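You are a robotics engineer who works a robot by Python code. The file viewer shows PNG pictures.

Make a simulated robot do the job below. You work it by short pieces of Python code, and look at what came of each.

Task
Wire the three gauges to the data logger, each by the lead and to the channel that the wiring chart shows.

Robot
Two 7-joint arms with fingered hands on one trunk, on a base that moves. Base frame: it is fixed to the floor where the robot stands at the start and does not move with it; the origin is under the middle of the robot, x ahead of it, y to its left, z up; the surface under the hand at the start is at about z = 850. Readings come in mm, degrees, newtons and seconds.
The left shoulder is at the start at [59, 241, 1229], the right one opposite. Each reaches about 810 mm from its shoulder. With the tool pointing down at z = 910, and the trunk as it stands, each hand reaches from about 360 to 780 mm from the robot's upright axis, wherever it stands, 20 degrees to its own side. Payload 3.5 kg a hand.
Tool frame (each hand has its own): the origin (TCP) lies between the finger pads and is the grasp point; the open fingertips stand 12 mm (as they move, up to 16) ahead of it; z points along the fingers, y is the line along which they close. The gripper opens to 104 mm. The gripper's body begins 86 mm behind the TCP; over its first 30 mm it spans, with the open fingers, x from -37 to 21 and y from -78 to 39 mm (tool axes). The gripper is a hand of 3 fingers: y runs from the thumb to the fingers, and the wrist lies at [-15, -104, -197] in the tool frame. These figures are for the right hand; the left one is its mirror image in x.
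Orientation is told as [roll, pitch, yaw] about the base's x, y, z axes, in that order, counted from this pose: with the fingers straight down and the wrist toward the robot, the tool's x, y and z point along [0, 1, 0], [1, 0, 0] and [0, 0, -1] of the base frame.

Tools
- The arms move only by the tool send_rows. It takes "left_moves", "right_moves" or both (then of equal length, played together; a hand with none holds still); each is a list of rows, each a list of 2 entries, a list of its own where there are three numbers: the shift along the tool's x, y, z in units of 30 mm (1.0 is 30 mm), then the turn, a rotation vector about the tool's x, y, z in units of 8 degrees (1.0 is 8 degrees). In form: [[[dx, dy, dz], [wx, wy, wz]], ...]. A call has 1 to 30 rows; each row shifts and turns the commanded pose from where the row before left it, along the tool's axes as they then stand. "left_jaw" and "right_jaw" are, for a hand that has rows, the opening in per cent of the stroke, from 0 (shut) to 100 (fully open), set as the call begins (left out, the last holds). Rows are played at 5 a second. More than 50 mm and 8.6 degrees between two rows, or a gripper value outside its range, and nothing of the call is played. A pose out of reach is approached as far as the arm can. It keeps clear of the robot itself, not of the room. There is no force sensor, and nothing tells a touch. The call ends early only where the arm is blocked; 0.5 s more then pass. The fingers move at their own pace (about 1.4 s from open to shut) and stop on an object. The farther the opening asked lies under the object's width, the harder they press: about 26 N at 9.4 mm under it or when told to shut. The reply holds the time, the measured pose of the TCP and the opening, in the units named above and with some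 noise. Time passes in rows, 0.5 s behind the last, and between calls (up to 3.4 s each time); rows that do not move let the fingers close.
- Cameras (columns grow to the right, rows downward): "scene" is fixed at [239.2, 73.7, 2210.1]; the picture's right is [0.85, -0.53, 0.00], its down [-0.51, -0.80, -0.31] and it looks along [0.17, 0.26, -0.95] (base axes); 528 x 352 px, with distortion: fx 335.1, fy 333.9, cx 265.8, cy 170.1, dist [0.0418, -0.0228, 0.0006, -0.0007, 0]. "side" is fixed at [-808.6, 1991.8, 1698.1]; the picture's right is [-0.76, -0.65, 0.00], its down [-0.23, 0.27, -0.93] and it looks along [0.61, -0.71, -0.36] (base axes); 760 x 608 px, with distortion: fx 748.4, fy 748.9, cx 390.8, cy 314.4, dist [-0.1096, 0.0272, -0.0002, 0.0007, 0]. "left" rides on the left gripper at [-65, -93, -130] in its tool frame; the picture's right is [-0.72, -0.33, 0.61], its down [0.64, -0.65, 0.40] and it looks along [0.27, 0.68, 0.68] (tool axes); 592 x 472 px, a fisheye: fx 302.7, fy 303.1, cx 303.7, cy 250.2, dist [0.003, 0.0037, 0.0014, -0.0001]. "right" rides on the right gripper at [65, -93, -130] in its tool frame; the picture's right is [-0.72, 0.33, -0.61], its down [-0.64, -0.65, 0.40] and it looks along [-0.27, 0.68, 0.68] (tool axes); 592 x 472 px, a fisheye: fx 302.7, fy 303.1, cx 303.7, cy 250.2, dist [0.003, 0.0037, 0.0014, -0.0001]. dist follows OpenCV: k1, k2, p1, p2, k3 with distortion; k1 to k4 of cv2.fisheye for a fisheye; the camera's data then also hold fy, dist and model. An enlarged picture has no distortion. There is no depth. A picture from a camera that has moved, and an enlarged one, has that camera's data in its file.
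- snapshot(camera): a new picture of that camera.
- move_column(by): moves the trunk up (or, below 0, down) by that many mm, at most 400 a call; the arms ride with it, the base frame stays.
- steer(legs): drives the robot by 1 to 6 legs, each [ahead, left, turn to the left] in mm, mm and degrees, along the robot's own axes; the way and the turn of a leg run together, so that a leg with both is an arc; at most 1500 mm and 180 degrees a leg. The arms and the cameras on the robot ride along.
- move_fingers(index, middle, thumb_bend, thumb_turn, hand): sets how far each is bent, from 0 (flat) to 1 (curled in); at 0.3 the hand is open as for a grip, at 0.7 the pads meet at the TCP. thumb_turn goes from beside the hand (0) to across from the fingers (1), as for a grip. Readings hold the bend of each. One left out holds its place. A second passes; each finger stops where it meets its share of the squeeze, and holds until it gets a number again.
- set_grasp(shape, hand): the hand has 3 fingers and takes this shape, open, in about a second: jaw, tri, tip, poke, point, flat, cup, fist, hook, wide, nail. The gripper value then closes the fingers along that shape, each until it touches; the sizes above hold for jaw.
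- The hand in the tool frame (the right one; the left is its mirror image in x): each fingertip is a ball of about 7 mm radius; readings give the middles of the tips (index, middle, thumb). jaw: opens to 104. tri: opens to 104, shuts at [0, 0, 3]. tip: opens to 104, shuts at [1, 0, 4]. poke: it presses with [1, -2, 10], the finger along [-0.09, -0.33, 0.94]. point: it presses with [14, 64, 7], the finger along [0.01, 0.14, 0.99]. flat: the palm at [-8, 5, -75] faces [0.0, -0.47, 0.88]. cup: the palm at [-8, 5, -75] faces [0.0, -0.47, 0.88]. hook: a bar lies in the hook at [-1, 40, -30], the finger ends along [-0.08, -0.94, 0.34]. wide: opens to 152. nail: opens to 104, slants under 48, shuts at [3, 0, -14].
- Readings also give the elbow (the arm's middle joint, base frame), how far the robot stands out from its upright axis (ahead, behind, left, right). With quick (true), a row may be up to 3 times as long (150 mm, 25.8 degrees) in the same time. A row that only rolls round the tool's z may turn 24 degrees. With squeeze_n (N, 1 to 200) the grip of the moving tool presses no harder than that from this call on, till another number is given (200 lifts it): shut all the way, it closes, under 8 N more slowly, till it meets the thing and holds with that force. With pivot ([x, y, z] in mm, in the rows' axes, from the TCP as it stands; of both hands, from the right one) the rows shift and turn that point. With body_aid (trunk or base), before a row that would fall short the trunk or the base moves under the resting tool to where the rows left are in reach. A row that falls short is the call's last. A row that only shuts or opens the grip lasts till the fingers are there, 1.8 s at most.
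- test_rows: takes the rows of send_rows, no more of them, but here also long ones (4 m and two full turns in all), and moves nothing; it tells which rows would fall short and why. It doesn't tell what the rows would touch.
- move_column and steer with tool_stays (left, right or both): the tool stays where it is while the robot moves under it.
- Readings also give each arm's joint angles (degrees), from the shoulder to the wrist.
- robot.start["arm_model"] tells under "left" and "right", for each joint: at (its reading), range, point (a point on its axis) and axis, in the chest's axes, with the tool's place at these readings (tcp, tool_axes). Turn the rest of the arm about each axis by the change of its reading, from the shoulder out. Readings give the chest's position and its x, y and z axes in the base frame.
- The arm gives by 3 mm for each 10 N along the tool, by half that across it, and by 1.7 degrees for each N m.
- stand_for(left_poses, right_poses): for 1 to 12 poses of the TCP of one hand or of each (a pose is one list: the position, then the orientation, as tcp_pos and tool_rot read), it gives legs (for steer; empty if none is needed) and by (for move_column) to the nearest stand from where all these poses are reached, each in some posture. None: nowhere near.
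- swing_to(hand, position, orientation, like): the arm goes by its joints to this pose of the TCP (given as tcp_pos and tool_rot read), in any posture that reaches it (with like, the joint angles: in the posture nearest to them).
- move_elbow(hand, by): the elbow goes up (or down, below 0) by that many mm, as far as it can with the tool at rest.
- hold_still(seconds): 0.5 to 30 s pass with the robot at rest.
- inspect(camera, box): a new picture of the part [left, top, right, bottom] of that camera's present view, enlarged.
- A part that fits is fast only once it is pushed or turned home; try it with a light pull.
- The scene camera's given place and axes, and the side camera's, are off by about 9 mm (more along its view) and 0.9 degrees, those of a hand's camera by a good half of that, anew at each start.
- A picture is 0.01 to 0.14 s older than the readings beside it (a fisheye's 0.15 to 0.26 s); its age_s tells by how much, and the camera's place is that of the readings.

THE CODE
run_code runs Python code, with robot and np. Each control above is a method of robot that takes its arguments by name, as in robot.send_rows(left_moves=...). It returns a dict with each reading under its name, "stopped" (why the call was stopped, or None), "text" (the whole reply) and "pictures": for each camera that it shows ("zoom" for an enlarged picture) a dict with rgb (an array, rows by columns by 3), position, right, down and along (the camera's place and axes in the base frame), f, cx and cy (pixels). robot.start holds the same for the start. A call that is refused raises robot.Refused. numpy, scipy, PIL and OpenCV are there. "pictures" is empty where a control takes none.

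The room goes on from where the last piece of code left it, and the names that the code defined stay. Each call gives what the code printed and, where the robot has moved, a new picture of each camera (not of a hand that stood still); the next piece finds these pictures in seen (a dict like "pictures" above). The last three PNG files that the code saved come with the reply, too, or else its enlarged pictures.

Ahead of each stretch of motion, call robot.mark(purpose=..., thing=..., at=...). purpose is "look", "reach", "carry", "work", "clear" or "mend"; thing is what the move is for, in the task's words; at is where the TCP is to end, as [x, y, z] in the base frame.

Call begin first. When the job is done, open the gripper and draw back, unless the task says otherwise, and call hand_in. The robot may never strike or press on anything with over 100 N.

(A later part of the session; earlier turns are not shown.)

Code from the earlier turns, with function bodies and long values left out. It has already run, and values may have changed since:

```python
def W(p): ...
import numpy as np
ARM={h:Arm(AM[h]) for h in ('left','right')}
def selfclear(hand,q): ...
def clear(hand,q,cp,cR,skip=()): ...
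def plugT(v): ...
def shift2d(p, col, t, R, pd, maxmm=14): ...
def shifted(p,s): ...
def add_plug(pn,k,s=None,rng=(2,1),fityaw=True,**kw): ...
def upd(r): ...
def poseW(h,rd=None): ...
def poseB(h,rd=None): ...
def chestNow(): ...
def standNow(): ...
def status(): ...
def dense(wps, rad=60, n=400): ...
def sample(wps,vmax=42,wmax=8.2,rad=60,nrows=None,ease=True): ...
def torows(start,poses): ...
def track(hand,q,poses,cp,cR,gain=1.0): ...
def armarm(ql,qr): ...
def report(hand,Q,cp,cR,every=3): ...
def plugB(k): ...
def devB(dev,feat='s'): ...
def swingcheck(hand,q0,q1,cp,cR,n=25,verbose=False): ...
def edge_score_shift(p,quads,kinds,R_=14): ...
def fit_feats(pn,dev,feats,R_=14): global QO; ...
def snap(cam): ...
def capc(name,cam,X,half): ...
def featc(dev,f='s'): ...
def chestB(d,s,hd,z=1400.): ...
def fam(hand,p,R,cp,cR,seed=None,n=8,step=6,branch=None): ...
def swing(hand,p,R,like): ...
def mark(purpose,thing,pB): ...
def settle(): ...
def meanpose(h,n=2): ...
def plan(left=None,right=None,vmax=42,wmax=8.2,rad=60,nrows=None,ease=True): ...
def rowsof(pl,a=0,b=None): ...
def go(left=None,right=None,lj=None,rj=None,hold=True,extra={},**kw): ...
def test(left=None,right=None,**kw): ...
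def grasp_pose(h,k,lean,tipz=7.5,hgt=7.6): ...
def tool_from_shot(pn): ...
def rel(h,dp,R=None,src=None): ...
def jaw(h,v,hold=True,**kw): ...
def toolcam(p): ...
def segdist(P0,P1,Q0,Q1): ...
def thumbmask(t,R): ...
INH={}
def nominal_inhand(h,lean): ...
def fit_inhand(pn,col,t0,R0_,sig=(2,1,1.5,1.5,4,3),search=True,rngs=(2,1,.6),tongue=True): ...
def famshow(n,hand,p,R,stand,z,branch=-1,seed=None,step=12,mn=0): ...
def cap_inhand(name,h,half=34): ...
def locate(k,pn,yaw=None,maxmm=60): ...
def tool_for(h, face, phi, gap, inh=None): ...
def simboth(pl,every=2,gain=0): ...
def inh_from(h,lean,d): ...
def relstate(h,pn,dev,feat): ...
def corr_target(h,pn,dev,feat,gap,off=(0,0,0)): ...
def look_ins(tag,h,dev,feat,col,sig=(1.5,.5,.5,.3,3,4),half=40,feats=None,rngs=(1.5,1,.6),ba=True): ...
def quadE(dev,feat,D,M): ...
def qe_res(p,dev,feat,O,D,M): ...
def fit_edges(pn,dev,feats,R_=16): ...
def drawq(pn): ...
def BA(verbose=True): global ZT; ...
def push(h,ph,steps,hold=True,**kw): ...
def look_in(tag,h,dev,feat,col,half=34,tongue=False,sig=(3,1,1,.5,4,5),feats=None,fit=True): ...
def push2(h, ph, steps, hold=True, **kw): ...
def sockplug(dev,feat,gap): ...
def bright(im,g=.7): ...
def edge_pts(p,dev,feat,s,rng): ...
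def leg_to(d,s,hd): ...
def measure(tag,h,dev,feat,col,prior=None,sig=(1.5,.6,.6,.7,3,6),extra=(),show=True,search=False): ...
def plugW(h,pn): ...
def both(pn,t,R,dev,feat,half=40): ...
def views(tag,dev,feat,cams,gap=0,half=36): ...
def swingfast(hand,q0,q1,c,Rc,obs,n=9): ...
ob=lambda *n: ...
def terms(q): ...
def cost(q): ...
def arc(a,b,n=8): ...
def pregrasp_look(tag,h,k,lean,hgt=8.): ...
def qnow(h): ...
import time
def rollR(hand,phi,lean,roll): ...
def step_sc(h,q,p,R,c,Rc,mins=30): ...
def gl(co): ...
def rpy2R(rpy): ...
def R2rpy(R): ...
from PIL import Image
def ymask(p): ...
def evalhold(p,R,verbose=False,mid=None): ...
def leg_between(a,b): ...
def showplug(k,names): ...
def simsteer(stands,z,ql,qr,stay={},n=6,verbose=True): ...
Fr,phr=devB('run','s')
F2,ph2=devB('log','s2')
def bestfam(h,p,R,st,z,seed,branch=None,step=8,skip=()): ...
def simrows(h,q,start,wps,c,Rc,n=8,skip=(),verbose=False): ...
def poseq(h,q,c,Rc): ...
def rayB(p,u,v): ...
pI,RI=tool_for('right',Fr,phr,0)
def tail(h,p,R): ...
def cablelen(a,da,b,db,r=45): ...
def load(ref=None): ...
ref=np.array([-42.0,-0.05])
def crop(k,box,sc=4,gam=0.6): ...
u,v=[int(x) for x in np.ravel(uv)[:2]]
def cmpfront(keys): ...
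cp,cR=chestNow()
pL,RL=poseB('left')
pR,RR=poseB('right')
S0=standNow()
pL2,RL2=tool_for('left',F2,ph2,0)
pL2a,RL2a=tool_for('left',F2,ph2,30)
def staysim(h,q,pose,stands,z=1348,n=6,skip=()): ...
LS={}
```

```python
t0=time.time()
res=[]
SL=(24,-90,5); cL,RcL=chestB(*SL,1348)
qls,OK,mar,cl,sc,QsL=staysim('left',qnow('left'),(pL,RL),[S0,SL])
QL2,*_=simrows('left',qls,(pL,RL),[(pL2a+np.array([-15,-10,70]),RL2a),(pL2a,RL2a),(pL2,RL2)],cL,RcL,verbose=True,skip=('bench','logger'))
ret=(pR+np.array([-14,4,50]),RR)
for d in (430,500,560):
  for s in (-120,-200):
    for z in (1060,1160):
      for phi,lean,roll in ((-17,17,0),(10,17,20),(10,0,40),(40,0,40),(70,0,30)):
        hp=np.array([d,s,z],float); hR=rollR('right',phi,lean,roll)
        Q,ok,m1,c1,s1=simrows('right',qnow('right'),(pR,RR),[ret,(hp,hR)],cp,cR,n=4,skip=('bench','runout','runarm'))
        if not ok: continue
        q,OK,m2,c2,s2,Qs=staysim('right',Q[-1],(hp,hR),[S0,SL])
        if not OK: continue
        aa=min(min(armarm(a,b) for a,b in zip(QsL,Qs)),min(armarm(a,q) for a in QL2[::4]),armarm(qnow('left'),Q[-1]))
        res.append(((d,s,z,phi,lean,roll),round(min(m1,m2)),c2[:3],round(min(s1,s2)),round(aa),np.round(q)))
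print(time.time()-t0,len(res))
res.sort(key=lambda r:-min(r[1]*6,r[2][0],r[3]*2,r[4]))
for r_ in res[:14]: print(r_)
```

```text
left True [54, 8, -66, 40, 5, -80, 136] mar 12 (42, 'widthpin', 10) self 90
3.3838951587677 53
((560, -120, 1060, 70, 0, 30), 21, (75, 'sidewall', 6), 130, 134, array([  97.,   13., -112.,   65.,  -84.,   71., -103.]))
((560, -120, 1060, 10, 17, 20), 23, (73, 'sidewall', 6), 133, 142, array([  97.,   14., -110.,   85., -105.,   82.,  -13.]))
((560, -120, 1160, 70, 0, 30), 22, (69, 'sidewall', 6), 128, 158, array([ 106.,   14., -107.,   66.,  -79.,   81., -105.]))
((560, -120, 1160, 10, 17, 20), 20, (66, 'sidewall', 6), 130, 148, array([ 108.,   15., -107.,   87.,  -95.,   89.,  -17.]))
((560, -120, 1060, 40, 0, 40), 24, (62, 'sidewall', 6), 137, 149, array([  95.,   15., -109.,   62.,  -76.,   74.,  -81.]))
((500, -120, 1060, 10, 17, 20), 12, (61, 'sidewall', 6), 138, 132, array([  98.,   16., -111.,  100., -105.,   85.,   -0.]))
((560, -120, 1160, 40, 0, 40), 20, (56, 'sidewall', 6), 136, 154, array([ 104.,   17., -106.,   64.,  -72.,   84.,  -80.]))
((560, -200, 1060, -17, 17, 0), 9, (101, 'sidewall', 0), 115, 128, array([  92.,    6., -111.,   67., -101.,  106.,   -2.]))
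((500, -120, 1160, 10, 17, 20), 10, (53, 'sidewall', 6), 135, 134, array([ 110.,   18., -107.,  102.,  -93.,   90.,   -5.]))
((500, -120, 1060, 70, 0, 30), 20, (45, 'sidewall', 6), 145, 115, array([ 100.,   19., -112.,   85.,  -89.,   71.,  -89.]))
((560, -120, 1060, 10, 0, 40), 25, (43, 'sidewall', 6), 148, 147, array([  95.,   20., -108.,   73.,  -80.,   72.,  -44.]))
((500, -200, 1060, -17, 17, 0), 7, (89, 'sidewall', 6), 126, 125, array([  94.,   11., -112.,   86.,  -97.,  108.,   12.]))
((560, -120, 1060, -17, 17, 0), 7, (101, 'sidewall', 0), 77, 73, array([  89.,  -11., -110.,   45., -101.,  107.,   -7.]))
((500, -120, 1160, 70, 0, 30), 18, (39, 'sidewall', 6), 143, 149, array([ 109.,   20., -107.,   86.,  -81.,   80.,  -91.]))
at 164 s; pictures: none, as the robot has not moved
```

```python
res=[]
SL=(24,-75,4); cL,RcL=chestB(*SL,1348)
qls,OK,mar,cl,sc,QsL=staysim('left',qnow('left'),(pL,RL),[S0,SL])
QL2,*_=simrows('left',qls,(pL,RL),[(pL2a+np.array([-15,-10,70]),RL2a),(pL2a,RL2a),(pL2,RL2)],cL,RcL,verbose=True,skip=('bench','logger'))
SB1=(45,650,-30)
for d in (560,610):
  for s in (-70,-130):
    for z in (1200,1240):
      for phi,lean,roll in ((-17,17,20),(10,17,20),(10,30,30),(30,17,20),(30,17,40),(60,17,20)):
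        hp=np.array([d,s,z],float); hR=rollR('right',phi,lean,roll)
        Q,ok,m1,c1,s1=simrows('right',qnow('right'),(pR,RR),[ret,(hp,hR)],cp,cR,n=4,skip=('bench','runout','runarm'))
        if not ok: continue
        q,OK,m2,c2,s2,Qs=staysim('right',Q[-1],(hp,hR),[S0,SL])
        if not OK: continue
        aa=min(min(armarm(a,b) for a,b in zip(QsL,Qs)),min(armarm(a,q) for a in QL2[::4]),armarm(qnow('left'),Q[-1]))
        _,_,_,c3,_,_=staysim('right',q,None,[SL,(24,250,-5),SB1])
        res.append(((d,s,z,phi,lean,roll),round(min(m1,m2)),c2[:3],round(min(s1,s2)),round(aa),np.round(q),c3))
res.sort(key=lambda r:-min(r[1]*6,r[2][0],r[3]*2,r[4],r[6][0]))
for r_ in res[:14]: print(r_)
```

```text
left True [53, 8, -66, 42, 5, -82, 137] mar 10 (36, 'widthpin', 10) self 89
((610, -70, 1200, 10, 17, 20), 19, (115, 'sidewall', 0), 97, 146, array([ 108.,    2., -104.,   61.,  -93.,   91.,  -31.]), (164, 'chart', 24))
((610, -70, 1240, 30, 17, 20), 20, (110, 'sidewall', 6), 104, 164, array([ 113.,    7., -103.,   65.,  -90.,   86.,  -51.]), (174, 'sidewall', 6))
((610, -70, 1200, 30, 17, 20), 24, (107, 'sidewall', 6), 110, 144, array([ 109.,    8., -105.,   68.,  -93.,   83.,  -48.]), (169, 'sidewall', 6))
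((610, -70, 1240, 10, 30, 30), 23, (89, 'sidewall', 6), 117, 170, array([ 112.,   12., -102.,   78.,  -96.,   83.,  -14.]), (149, 'sidewall', 6))
((610, -70, 1200, 10, 30, 30), 25, (88, 'sidewall', 6), 122, 150, array([ 108.,   12., -104.,   80.,  -99.,   80.,  -11.]), (146, 'sidewall', 6))
((560, -70, 1200, 30, 17, 20), 20, (87, 'sidewall', 6), 119, 119, array([ 112.,   12., -105.,   84.,  -93.,   84.,  -37.]), (145, 'sidewall', 6))
((560, -70, 1240, 30, 17, 20), 14, (89, 'sidewall', 6), 114, 142, array([ 116.,   12., -103.,   81.,  -89.,   87.,  -40.]), (148, 'sidewall', 6))
((610, -70, 1240, 60, 17, 20), 23, (84, 'sidewall', 6), 118, 165, array([ 113.,   12., -104.,   67.,  -86.,   74.,  -83.]), (145, 'sidewall', 6))
((610, -70, 1200, 60, 17, 20), 23, (81, 'sidewall', 6), 123, 145, array([ 110.,   13., -106.,   70.,  -88.,   70.,  -81.]), (141, 'sidewall', 6))
((610, -130, 1200, 10, 17, 20), 19, (81, 'sidewall', 6), 124, 190, array([ 110.,   13., -105.,   72.,  -93.,   90.,  -31.]), (140, 'sidewall', 6))
((560, -70, 1200, 10, 17, 20), 13, (113, 'sidewall', 6), 106, 120, array([ 110.,    7., -104.,   78.,  -91.,   93.,  -20.]), (157, 'sign', 23))
((610, -70, 1240, 10, 17, 20), 13, (115, 'sidewall', 0), 90, 167, array([ 111.,    1., -102.,   58.,  -90.,   94.,  -34.]), (164, 'chart', 24))
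((610, -70, 1240, 30, 17, 40), 22, (78, 'sidewall', 6), 123, 172, array([ 110.,   14., -102.,   61.,  -75.,   78.,  -59.]), (140, 'sidewall', 6))
((610, -130, 1240, 10, 17, 20), 13, (84, 'sidewall', 6), 118, 207, array([ 113.,   13., -103.,   70.,  -91.,   93.,  -34.]), (144, 'sidewall', 6))
at 164 s; pictures: none, as the robot has not moved
```

```python
PK=(np.array([608,-85,1220.]),rollR('right',25,17,22))
wr=[ret,(np.array([600,-78,1020.]),rollR('right',-8,17,6)),PK]
simboth(plan(right=wr,vmax=36,rad=40),every=3)
mark('clear','yellow lead',PK[0])
jaw('right',28,hold=False)
go(right=wr,vmax=36,rad=40)
status()
views('r12v','run','s',['side','scene','right'],gap=0)
```

```text
right True
   right 0 [  77.   46. -122.   67. -113.   80.   -9.] (50, 'runarm', 23) self 210 elbow [ 427.  -67. 1273.]
   right 3 [  95.   67. -122.   98. -120.   86.  -12.] (90, 'runarm', 23) self 257 elbow [ 386. -158. 1340.]
   right 6 [ 112.   84. -116.  109. -117.   89.  -40.] (162, 'runarm', 23) self 280 elbow [ 322. -217. 1356.]
   right 9 [ 122.   89. -107.  104. -106.   93.  -69.] (174, 'chart', 24) self 283 elbow [ 299. -231. 1358.]
   right 10 [ 123.   89. -106.  103. -104.   94.  -72.] (175, 'chart', 24) self 283 elbow [ 299. -231. 1359.]
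armarm [108, 111, 130, 148, 166, 193, 225, 251, 260, 267, 271]
every row is in reach
right fingertips at the last pose, as now bent (base frame): [[593.0, 180.0, 1212.0], [584.0, 153.0, 1271.0], [574.0, 191.0, 1222.0]]
t 168.8 stopped None stand [ 28.5 241.5  23.1] chest [-69.8, 240.5, 1349.1] tilt 1.6
left [ 571.7  222.2 1088.8] [-15.3 -30.    1.9] w 10.1 q [ 66.  -7. -89.  78.  -1. -54.  89.] elbow [ 237.5  518.3 1214. ] clear (86, 'widthpin', 19) tips [[-1.0, 10.7, 3.9], [8.4, -2.4, -58.2], [-1.3, -13.0, 2.7]]
right [ 606.5  -84.6 1219.3] [ 17.2  21.9 -64.6] w 31.0 q [ 116.   89.  -98.  103. -104.   94.  -72.] elbow [ 298.6 -231.6 1359.2] clear (177, 'chart', 24) tips [[-0.7, 21.4, 4.0], [-9.3, -4.1, -46.8], [0.4, -21.8, 2.9]]
at 169 s; pictures: scene, right, side, a.png
```

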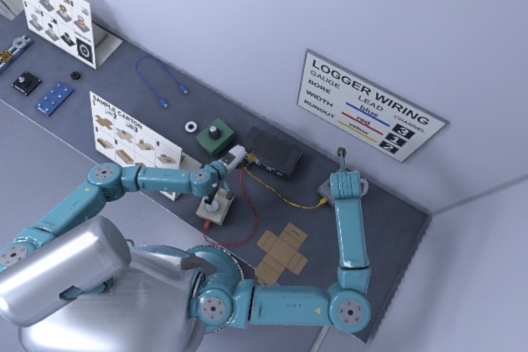

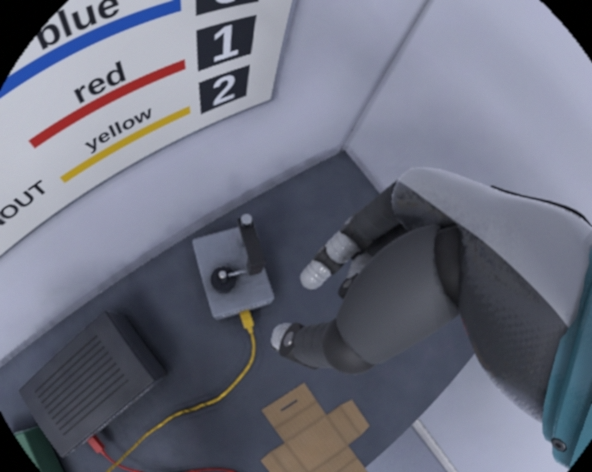

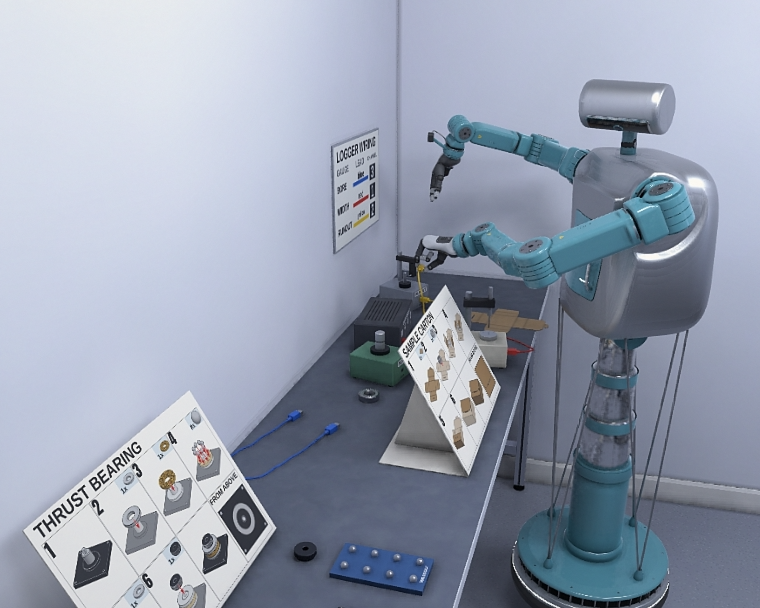

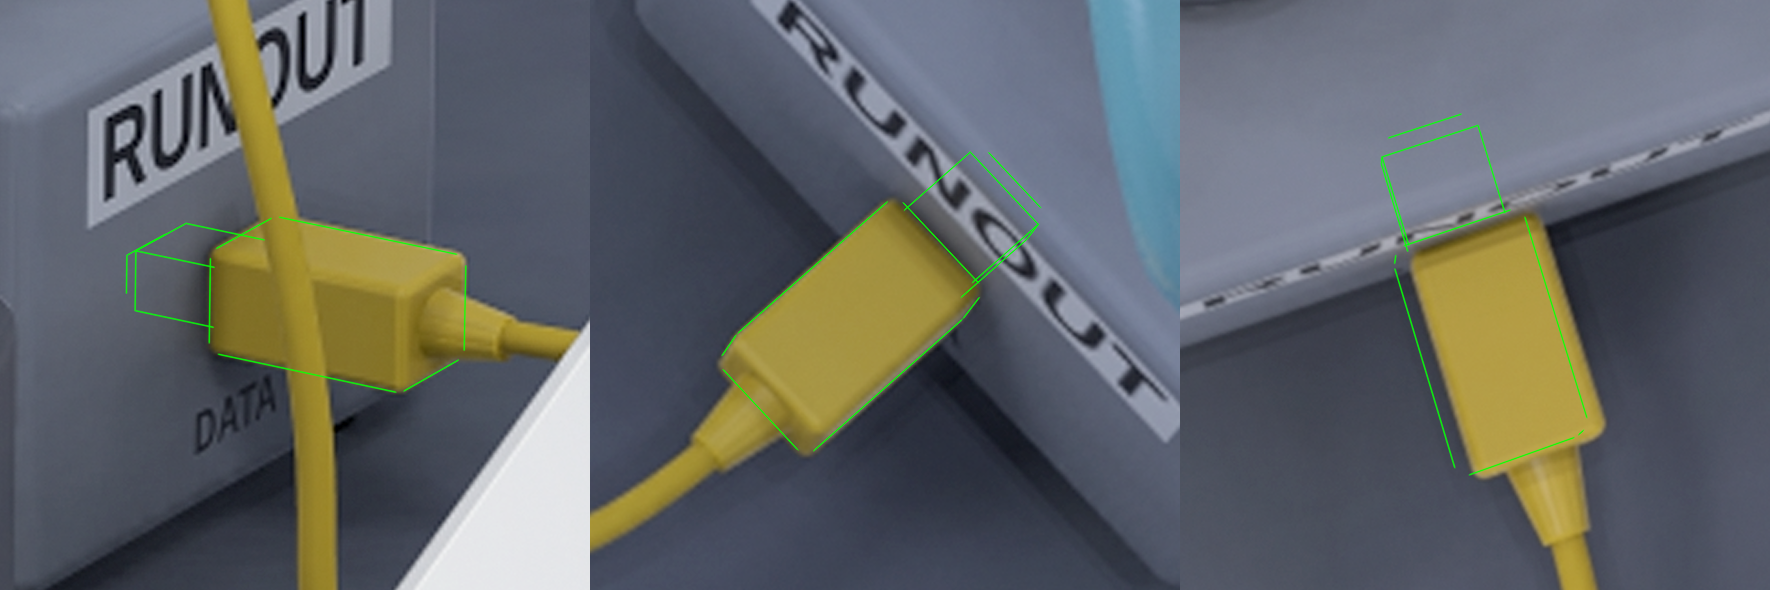

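```python
pR,RR=poseB('right'); pL,RL=poseB('left')
SL=(24,-75,4)
print(np.round(arc(standNow(),SL,6)))
qq=simsteer([standNow(),SL],1349,qnow('left'),qnow('right'),stay={'left':(pL,RL),'right':(pR,RR)},n=7)
famshow('R','right',pR,RR,SL,1349,branch=1,seed=qq['right'],step=12)
famshow('L','left',pL2,RL2,SL,1349,branch=-1,seed=QL2[-1],step=8)
```

```text
[[ 29. 241.  23.]
 [ 36. 178.  19.]
 [ 39. 115.  15.]
 [ 38.  51.  12.]
 [ 33. -12.   8.]
 [ 24. -75.   4.]]
[ 29. 241.  23.] | l  q[66, -7, -89, 79, -1, -55, 89] tcp[572, 222, 1089] (86, 'widthpin') | r  q[116, 90, -98, 105, -105, 94, -72] tcp[607, -85, 1219] (177, 'chart') aa 270
[ 35. 189.  20.] | l  q[66, 6, -88, 91, -1, -56, 89] tcp[572, 222, 1089] (86, 'widthpin') | r  q[115, 80, -100, 107, -103, 93, -62] tcp[606, -85, 1219] (151, 'sidewall') aa 270
[ 39. 136.  17.] | l  q[66, 19, -87, 99, 0, -55, 90] tcp[572, 222, 1089] (86, 'widthpin') | r  q[113, 68, -100, 107, -101, 92, -53] tcp[606, -85, 1219] (123, 'sidewall') aa 270
[39. 83. 14.] | l  q[66, 31, -85, 105, 0, -51, 90] tcp[572, 222, 1089] (86, 'widthpin') | r  q[112, 54, -100, 103, -99, 91, -47] tcp[606, -85, 1219] (104, 'sidewall') aa 270
[37. 30. 10.] | l  q[65, 43, -84, 109, 1, -45, 91] tcp[572, 222, 1089] (86, 'widthpin') | r  q[110, 41, -99, 95, -98, 90, -43] tcp[606, -85, 1219] (95, 'sidewall') aa 270
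[ 32. -23.   7.] | l  q[64, 54, -83, 109, 1, -38, 92] tcp[572, 222, 1089] (86, 'widthpin') | r  q[108, 26, -98, 85, -97, 90, -42] tcp[607, -85, 1219] (93, 'sidewall') aa 270
[ 24. -75.   4.] | l  q[63, 64, -82, 107, 1, -29, 94] tcp[572, 222, 1089] (86, 'widthpin') | r  q[107, 11, -97, 70, -97, 89, -45] tcp[607, -85, 1219] (101, 'sidewall') aa 270
R (24, -75, 4) 1349 14
    [  82.    5.  -53.   70. -138.  114.  -58.] el [ 377. -292. 1308.] (115, 'sidewall', 0) self 112
    [  94.   10.  -74.   70. -117.  103.  -49.] el [ 381. -317. 1360.] (103, 'sidewall', 7) self 124
    [107.  11. -97.  70. -97.  89. -45.] el [ 372. -322. 1418.] (101, 'sidewall', 6) self 119
    [ 123.    5. -127.   70.  -70.   70.  -47.] el [ 346. -294. 1487.] (115, 'sidewall', 0) self 91
    [ 132.   -5. -147.   70.  -47.   58.  -55.] el [ 320. -254. 1520.] (115, 'sidewall', 0) self 66
L (24, -75, 4) 1349 33
    [ 41.  -7. -11.  41. -46. -75. 117.] el [ 255.  141. 1132.] (32, 'logger', 23) self 39
    [ 42. -15.  11.  41. -66. -68. 112.] el [ 254.  111. 1137.] (32, 'logger', 23) self 23
    [ 51.   7. -60.  41.  -0. -82. 135.] el [ 279.  197. 1158.] (32, 'logger', 23) self 85
    [  66.    9. -105.   41.   39.  -76.  150.] el [ 309.  206. 1206.] (32, 'logger', 23) self 105
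    [  77.    2. -144.   41.   74.  -64.  158.] el [ 329.  179. 1245.] (32, 'logger', 23) self 99
at 169 s; pictures: none, as the robot has not moved
```

```python
mid=(24,85,13.5)
mark('carry','yellow lead to channel 2',pL2a)
r=robot.steer(legs=[leg_between(standNow(),mid),leg_between(mid,SL)],tool_stays='both'); upd(r); print(r['text'][-60:]); status()
```

```text
.0427], [-0.4831, 0.8756, 0.0001], [0.0375, 0.0206, 0.9991]]
t 176.4 stopped None stand [ 23.4 -78.7   3.9] chest [65.7, -51.6, 1346.0] tilt 2.1
left [ 572.9  219.8 1087.5] [-14.8 -29.9   1.9] w 10.1 q [ 64.  64. -83. 107.   2. -30.  94.] elbow [ 163.4  431.3 1273.2] clear (84, 'widthpin', 19) tips [[-1.0, 10.7, 3.9], [8.4, -2.4, -58.2], [0.3, -12.3, 2.0]]
right [ 608.9  -86.6 1220.4] [ 17.   22.  -64.9] w 31.0 q [ 109.   10. -101.   67.  -93.   87.  -47.] elbow [ 361.9 -318.3 1424.2] clear (105, 'sidewall', 6) tips [[-0.7, 21.4, 4.0], [-9.3, -4.1, -46.8], [0.4, -21.8, 2.9]]
at 176 s; pictures: scene, side
```

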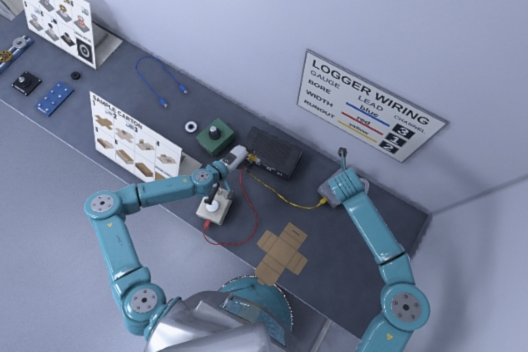

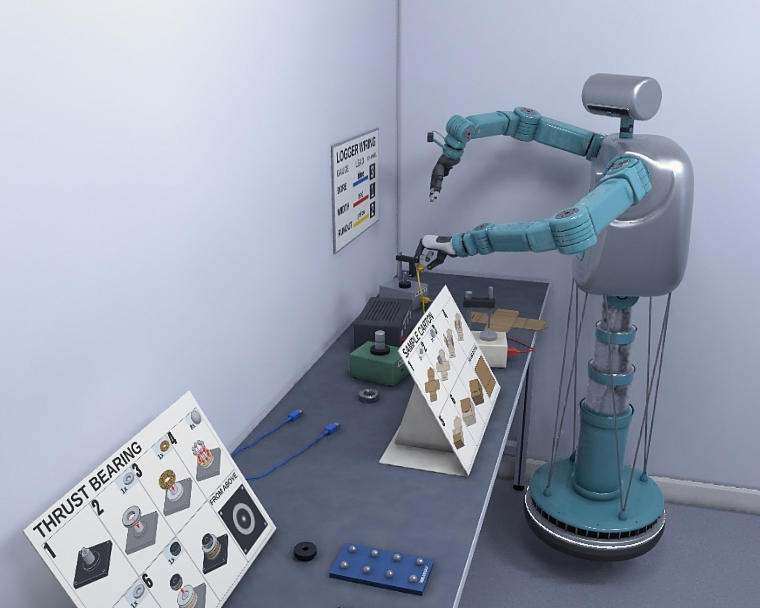

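```python
_=cap_inhand('y1c','left')
rr=fit_inhand('y1c','yellow',*INH['left'],search=False,sig=(2,1,1.5,2,4,6)); rr=fit_inhand('y1c','yellow',rr[0],rr[1],search=False); INH['left']=(rr[0],rr[1]); Image.fromarray(rr[2]).save('fit.png')
pL2,RL2=tool_for('left',F2,ph2,0); pL2a,RL2a=tool_for('left',F2,ph2,32)
print(pL2a,R2rpy(RL2a))
cp,cR=chestNow(); pL,RL=poseB('left')
simrows('left',qnow('left'),(pL,RL),[(pL2a+np.array([-15,-10,70]),RL2a),(pL2a,RL2a),(pL2,RL2)],cp,cR,verbose=True,skip=('bench','logger'))
simrows('left',qnow('left'),(pL,RL),[(pL2a+np.array([-10,-20,170]),RL2a),(pL2a,RL2a),(pL2,RL2)],cp,cR,verbose=True,skip=('bench','logger'))
preL=pL2a+np.array([-12,-12,105])
cands=[np.array(q) for q in fam('left',preL,RL2a,cp,cR,seed=np.array([70,20,-105,65,39,-80,150.]),step=6,branch=-1)]
rt=(W(np.array([0,0,0.])),)
ra=np.array([644.5-28*np.cos(np.radians(-17.3)),-82-28*np.sin(np.radians(-17.3)),882]); rda=-np.array([np.cos(np.radians(-17.3)),np.sin(np.radians(-17.3)),0])
for tq in (-95,-110,-125):
    qp=min(cands,key=lambda q:abs(q[2]-tq))
    print(np.round(qp),swingcheck('left',qnow('left'),qp,cp,cR))
    simrows('left',qp,(preL,RL2a),[(pL2a,RL2a),(pL2,RL2)],cp,cR,verbose=True,skip=('bench','logger'))
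qp=min(cands,key=lambda q:abs(q[2]+110))
for t in np.linspace(0,1,7):
    p_,R_=poseq('left',qnow('left')*(1-t)+qp*t,cp,cR); print(np.round(p_),round(cablelen(*tail('left',p_,R_),ra,rda)))
```

```text
y1c delta(plug axes) xyz [-0.54 -0.9  -0.04] roll,pitch(down+),yaw [ 1.27 -0.68 -3.45] n 79 med 0.18 t [-14.02   0.02  10.5 ]
y1c delta(plug axes) xyz [ 0.01 -0.09  0.13] roll,pitch(down+),yaw [ 0.17 -0.21 -0.12] n 79 med 0.14 t [-14.07  -0.06  10.38]
[568.6 223.6 887.3] [-19.3  -3.7  95.7]
left True [55, 6, -65, 35, 7, -81, 137] mar 9 (41, 'widthpin', 10) self 85
left True [61, 7, -85, 35, 26, -80, 143] mar 1 (49, 'widthpin', 10) self 94
[  72.   25.  -93.   78.   38. -102.  155.] {'cl': (75, 'widtharm', 20), 'self': 153, 'tip': 59, 'dev': 45, 'sink': 3, 'len': 145}
left True [64, 7, -95, 35, 35, -78, 146] mar 14 (59, 'widthpin', 10) self 97
[  82.   23. -109.   78.   51.  -96.  162.] {'cl': (72, 'widtharm', 20), 'self': 154, 'tip': 54, 'dev': 36, 'sink': 12, 'len': 145}
left True [68, 6, -110, 35, 48, -75, 150] mar 11 (69, 'width', 23) self 99
[  91.   19. -124.   78.   62.  -87.  167.] {'cl': (70, 'widtharm', 20), 'self': 147, 'tip': 55, 'dev': 42, 'sink': 25, 'len': 175}
left True [72, 4, -125, 35, 61, -71, 152] mar 5 (69, 'width', 23) self 99
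[ 573.  220. 1086.] 477
[ 588.  215. 1054.] 444
[ 595.  210. 1023.] 413
[593. 207. 999.] 387
[585. 206. 983.] 368
[573. 208. 981.] 357
[557. 212. 992.] 353
at 176 s; pictures: fit.png
```

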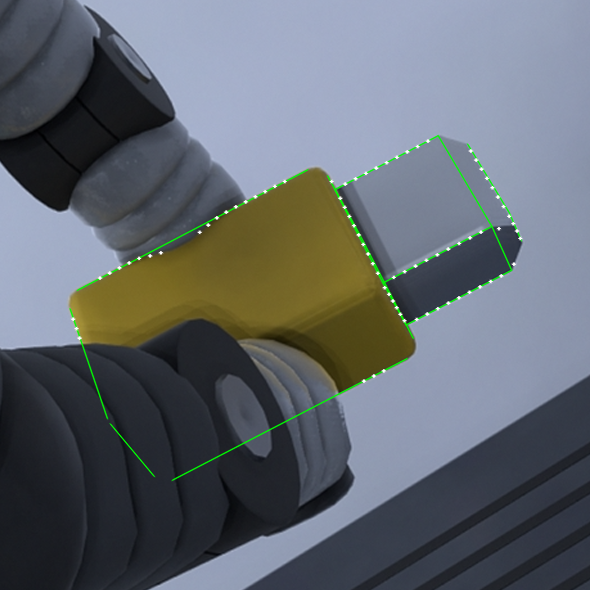

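```python
qp=min(cands,key=lambda q:abs(q[2]+103))
mark('carry','yellow lead to channel 2',pL2a)
swing('left',preL,RL2a,qp)
status()
wl=[(pL2a+np.array([-6,-4,35]),RL2a),(pL2a,RL2a)]
pl=plan(left=wl,vmax=26,rad=30); simboth(pl,every=3)
```

```text
t 178.7 stopped None stand [ 23.3 -78.8   3.9] chest [65.8, -51.7, 1346.1] tilt 2.1
left [556.2 212.7 991.5] [-19.5  -3.8  95.8] w 10.1 q [  77.   24. -100.   78.   44.  -99.  158.] elbow [ 312.7  283.4 1261.8] clear (85, 'widtharm', 23) tips [[-1.0, 10.7, 3.9], [8.4, -2.4, -58.2], [0.3, -12.3, 2.0]]
right [ 608.7  -86.5 1220.3] [ 17.   22.  -64.9] w 31.0 q [ 109.   10. -101.   67.  -93.   87.  -47.] elbow [ 361.9 -318.3 1424.2] clear (105, 'sidewall', 6) tips [[-0.7, 21.4, 4.0], [-9.3, -4.1, -46.8], [0.4, -21.8, 2.9]]
left True
   left 0 [  76.   24. -101.   76.   44.  -98.  158.] (81, 'widtharm', 23) self 153 elbow [ 310.  278. 1257.]
   left 3 [  69.   18. -103.   61.   41.  -88.  157.] (73, 'logger', 23) self 132 elbow [ 306.  250. 1221.]
   left 5 [  66.   15. -104.   54.   40.  -83.  156.] (60, 'logger', 23) self 122 elbow [ 304.  235. 1208.]
armarm [143, 154, 166, 179, 189, 194]
every row is in reach
left fingertips at the last pose, as now bent (base frame): [[415.0, 455.0, 885.0], [399.0, 426.0, 940.0], [426.0, 434.0, 885.0]]
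at 179 s; pictures: scene, left, side
```

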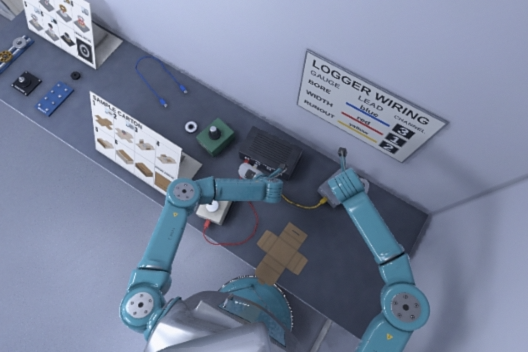

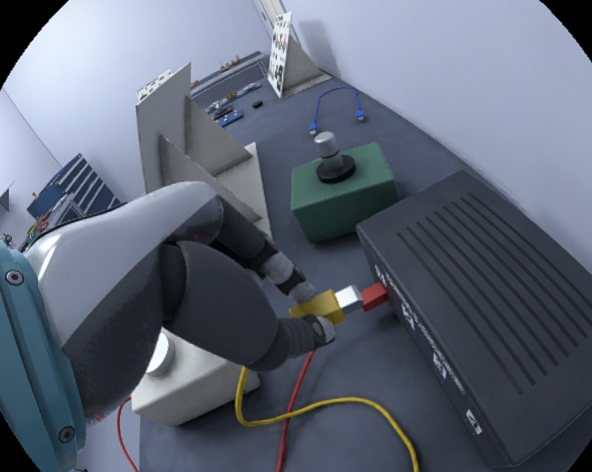

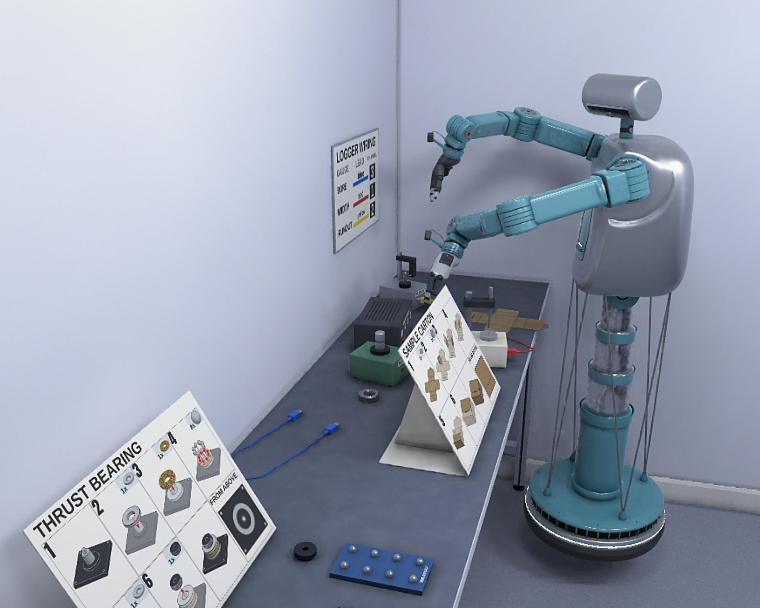

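```python
go(left=wl,vmax=26,rad=30)
status()
measure('l21','left','log','s2','yellow',extra=[('log','s3')])
print(load())
```

```text
t 180.9 stopped None stand [ 23.3 -78.8   3.9] chest [65.9, -51.8, 1346.3] tilt 2.1
left [568.3 222.3 888.8] [-19.5  -3.8  95.7] w 10.1 q [  66.   15. -104.   53.   40.  -83.  156.] elbow [ 306.2  235.9 1207. ] clear (59, 'logger', 23) tips [[-1.0, 10.7, 3.9], [8.4, -2.4, -58.2], [0.3, -12.3, 2.0]]
right [ 608.8  -86.6 1220.5] [ 17.   22.  -64.9] w 31.0 q [ 109.   10. -101.   67.  -93.   87.  -47.] elbow [ 361.9 -318.3 1424.2] clear (104, 'sidewall', 6) tips [[-0.7, 21.4, 4.0], [-9.3, -4.1, -46.8], [0.4, -21.8, 2.9]]
l21d shift [-1. -5.] 10.7 [('s2', [-1.5, -5.9], 40, 0.07), ('l2', [0.5, -4.5], 40, 0.19)]
l21e0 shift [-3. -7.] 11.5 [('s3', [-3.3, -7.4], 40, 0.13), ('l3', [-2.3, -7.2], 40, 0.34)]
l21 delta(plug axes) xyz [-0.07 -0.73 -0.46] roll,pitch(down+),yaw [-0.94  1.36 -2.39] n 79 med 0.4 t [-13.86  -0.82  10.73]
in socket axes (in,left,up): face [-30.11  -2.23  -0.8 ] tip [-16.88  -2.78  -1.05] roll,pitch(down+),yaw [-0.99  1.11 -2.35]
[-42.8   0. ]
at 181 s; pictures: scene, left, side, a.png
```

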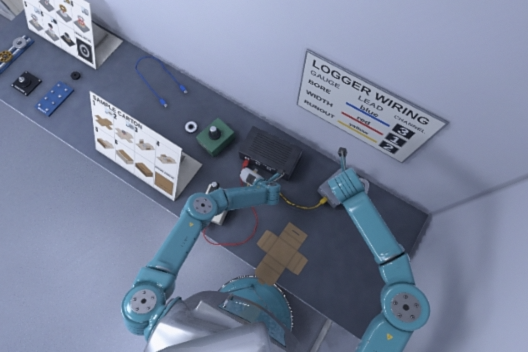

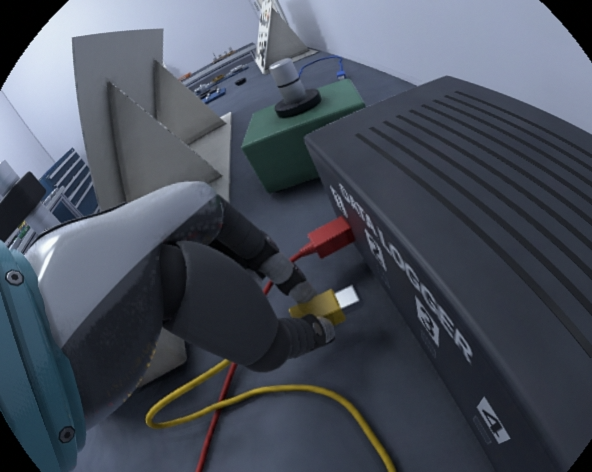

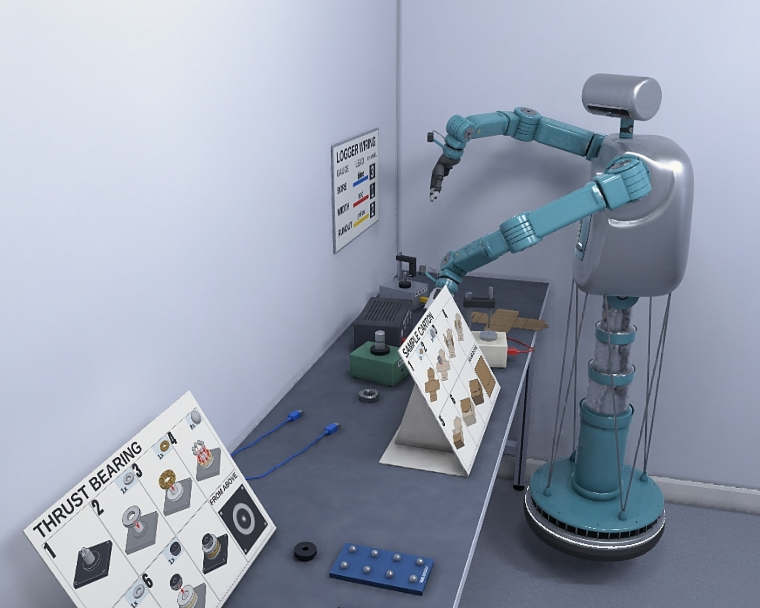

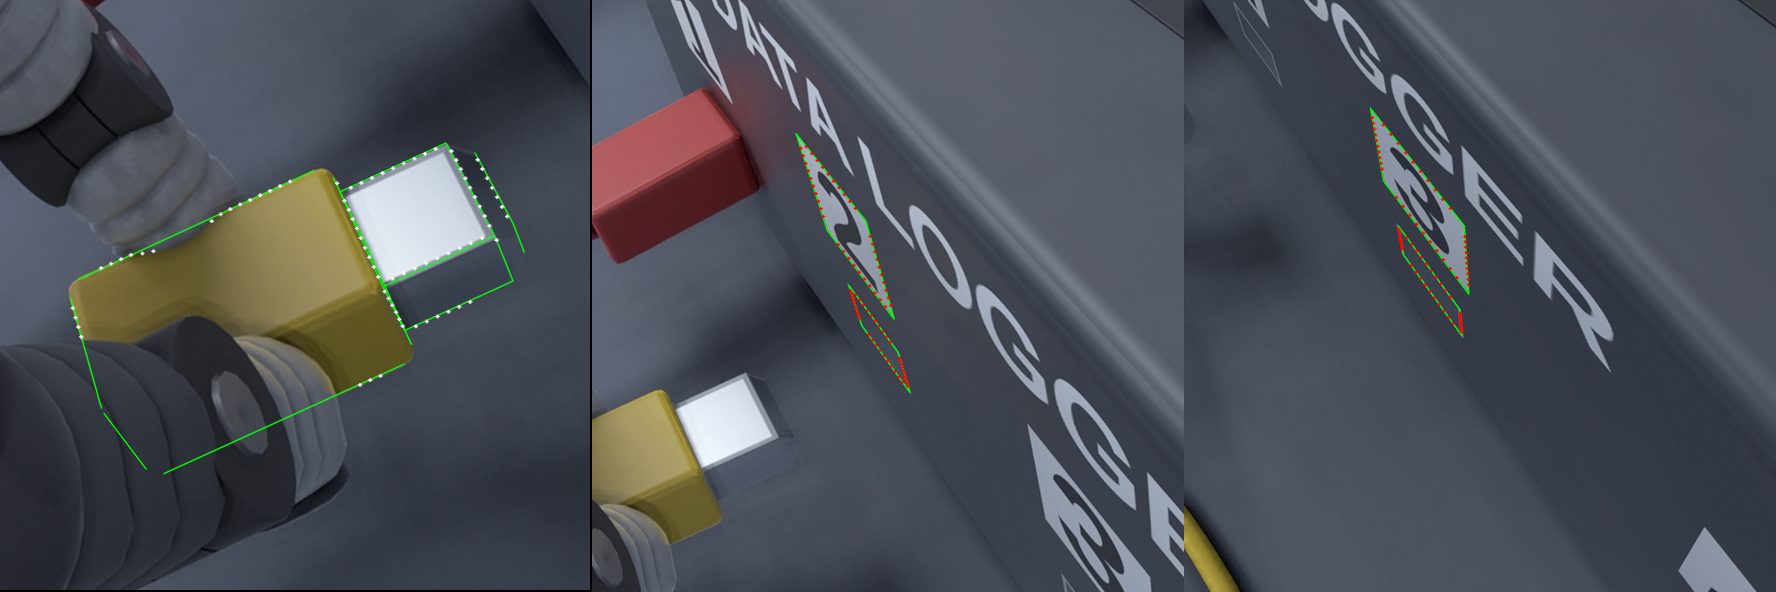

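```python
views('l21v','log','s2',['scene','side','right'],gap=30)
```

```text
at 181 s; pictures: a.png
```

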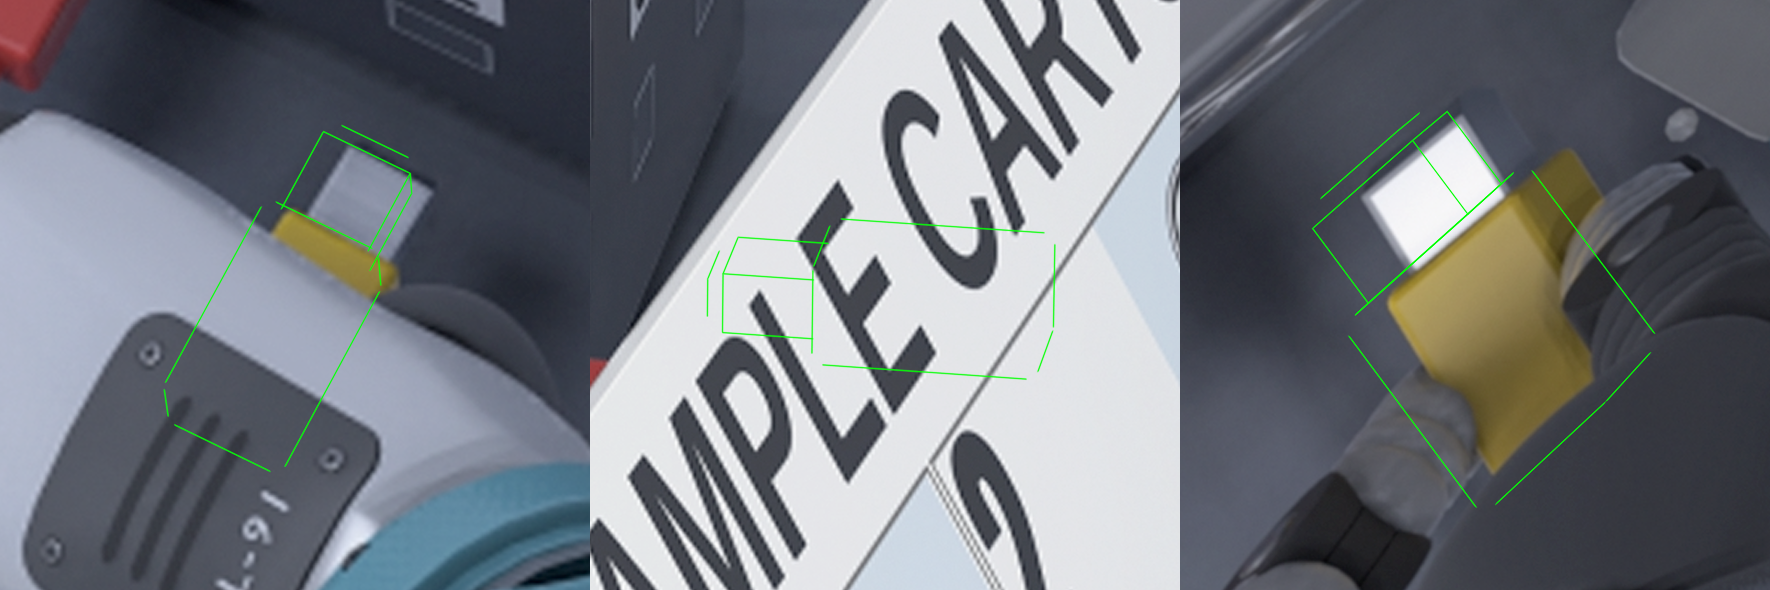

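```python
ref=load()
mark('work','yellow lead into channel 2',pL2)
push2('left',ph2,[(4,0.8,0.4,1.0),(4,0.6,0.4,0.9),(3.5,0.3,0.2,0.4),(3,0,0,0),(2.5,0,0,0),(2,0,0,0),(2,0,0,0)])
print(load(ref)); status()
views('l22v','log','s2',['scene','left','right'],gap=9)
```

```text
moved [19.6  2.2  1.5] tips [[-1.0, 10.7, 3.9], [8.4, -2.4, -58.2], [-1.9, -13.0, 2.8]] w 10.1 chest [65.9, -52.1, 1346.3]
[0.1 0.2]
t 183.1 stopped None stand [ 23.3 -78.8   3.9] chest [65.9, -52.1, 1346.3] tilt 2.1
left [587.8 226.  890.3] [-19.3  -3.5  97.6] w 10.1 q [  66.    9. -102.   40.   41.  -80.  151.] elbow [ 306.4  206.6 1206.6] clear (41, 'logger', 23) tips [[-1.0, 10.7, 3.9], [8.4, -2.4, -58.2], [-1.9, -13.0, 2.8]]
right [ 608.7  -86.8 1220.6] [ 17.1  22.  -64.8] w 31.0 q [ 109.   10. -101.   67.  -93.   87.  -47.] elbow [ 361.9 -318.3 1424.2] clear (104, 'sidewall', 6) tips [[-0.7, 21.4, 4.0], [-9.3, -4.1, -46.8], [0.4, -21.8, 2.9]]
at 183 s; pictures: scene, left, side, a.png
```

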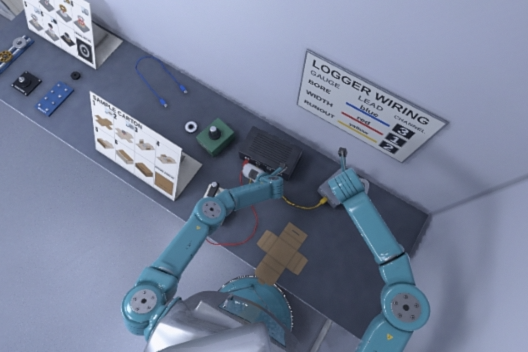

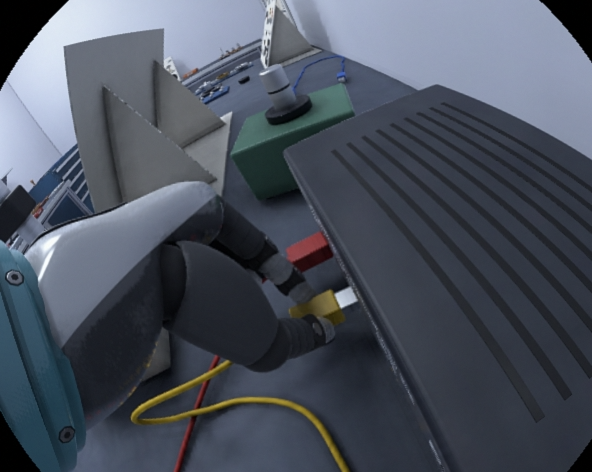

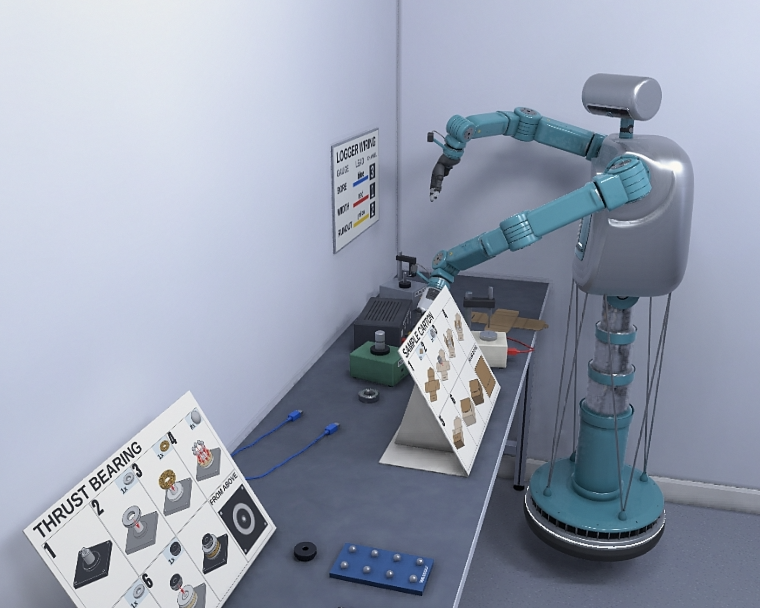

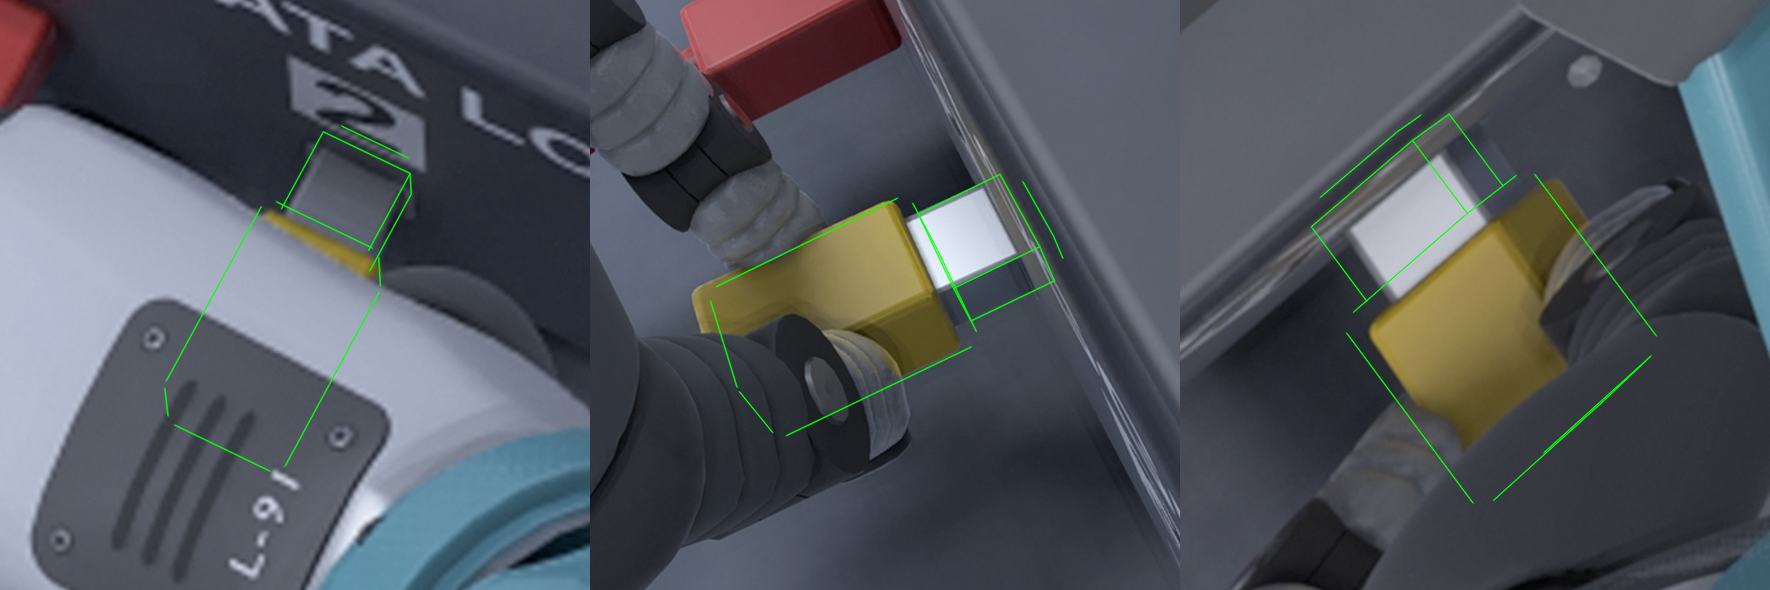

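```python
push2('left',ph2,[(2.5,0,0,0),(2.5,0,0,0),(2.5,-0.2,0,0.4),(2.5,-0.3,0,0.5),(2.5,-0.4,0,0.6),(2,-0.4,0,0.6),(2,-0.4,0,0.6),(2,-0.3,0,0.6),(2,-0.3,0,0.5),(1.5,-0.2,0,0.3)])
print(load(ref)); status()
views('l23v','log','s2',['scene','left','right'],gap=0)
```

```text
moved [12.6  1.  -1.8] tips [[-1.4, 11.8, 4.1], [8.4, -2.4, -58.2], [1.2, -12.3, 2.4]] w 9.7 chest [65.4, -52.8, 1347.3]
[1.2 0. ]
t 185.7 stopped None stand [ 23.3 -78.8   3.9] chest [65.4, -52.8, 1347.3] tilt 2.1
left [600.1 228.4 888.4] [-19.2  -3.7 100.8] w 9.7 q [  64.   -4. -101.   13.   44.  -72.  142.] elbow [ 300.6  134.1 1198.2] clear (30, 'logger', 23) tips [[-1.4, 11.8, 4.1], [8.4, -2.4, -58.2], [1.2, -12.3, 2.4]]
right [ 607.6  -86.5 1220.8] [ 17.1  22.  -64.8] w 31.0 q [ 109.   10. -101.   67.  -93.   87.  -47.] elbow [ 361.9 -318.3 1424.2] clear (104, 'sidewall', 6) tips [[-0.7, 21.4, 4.0], [-9.3, -4.1, -46.8], [0.4, -21.8, 2.9]]
at 186 s; pictures: scene, left, side, a.png
```

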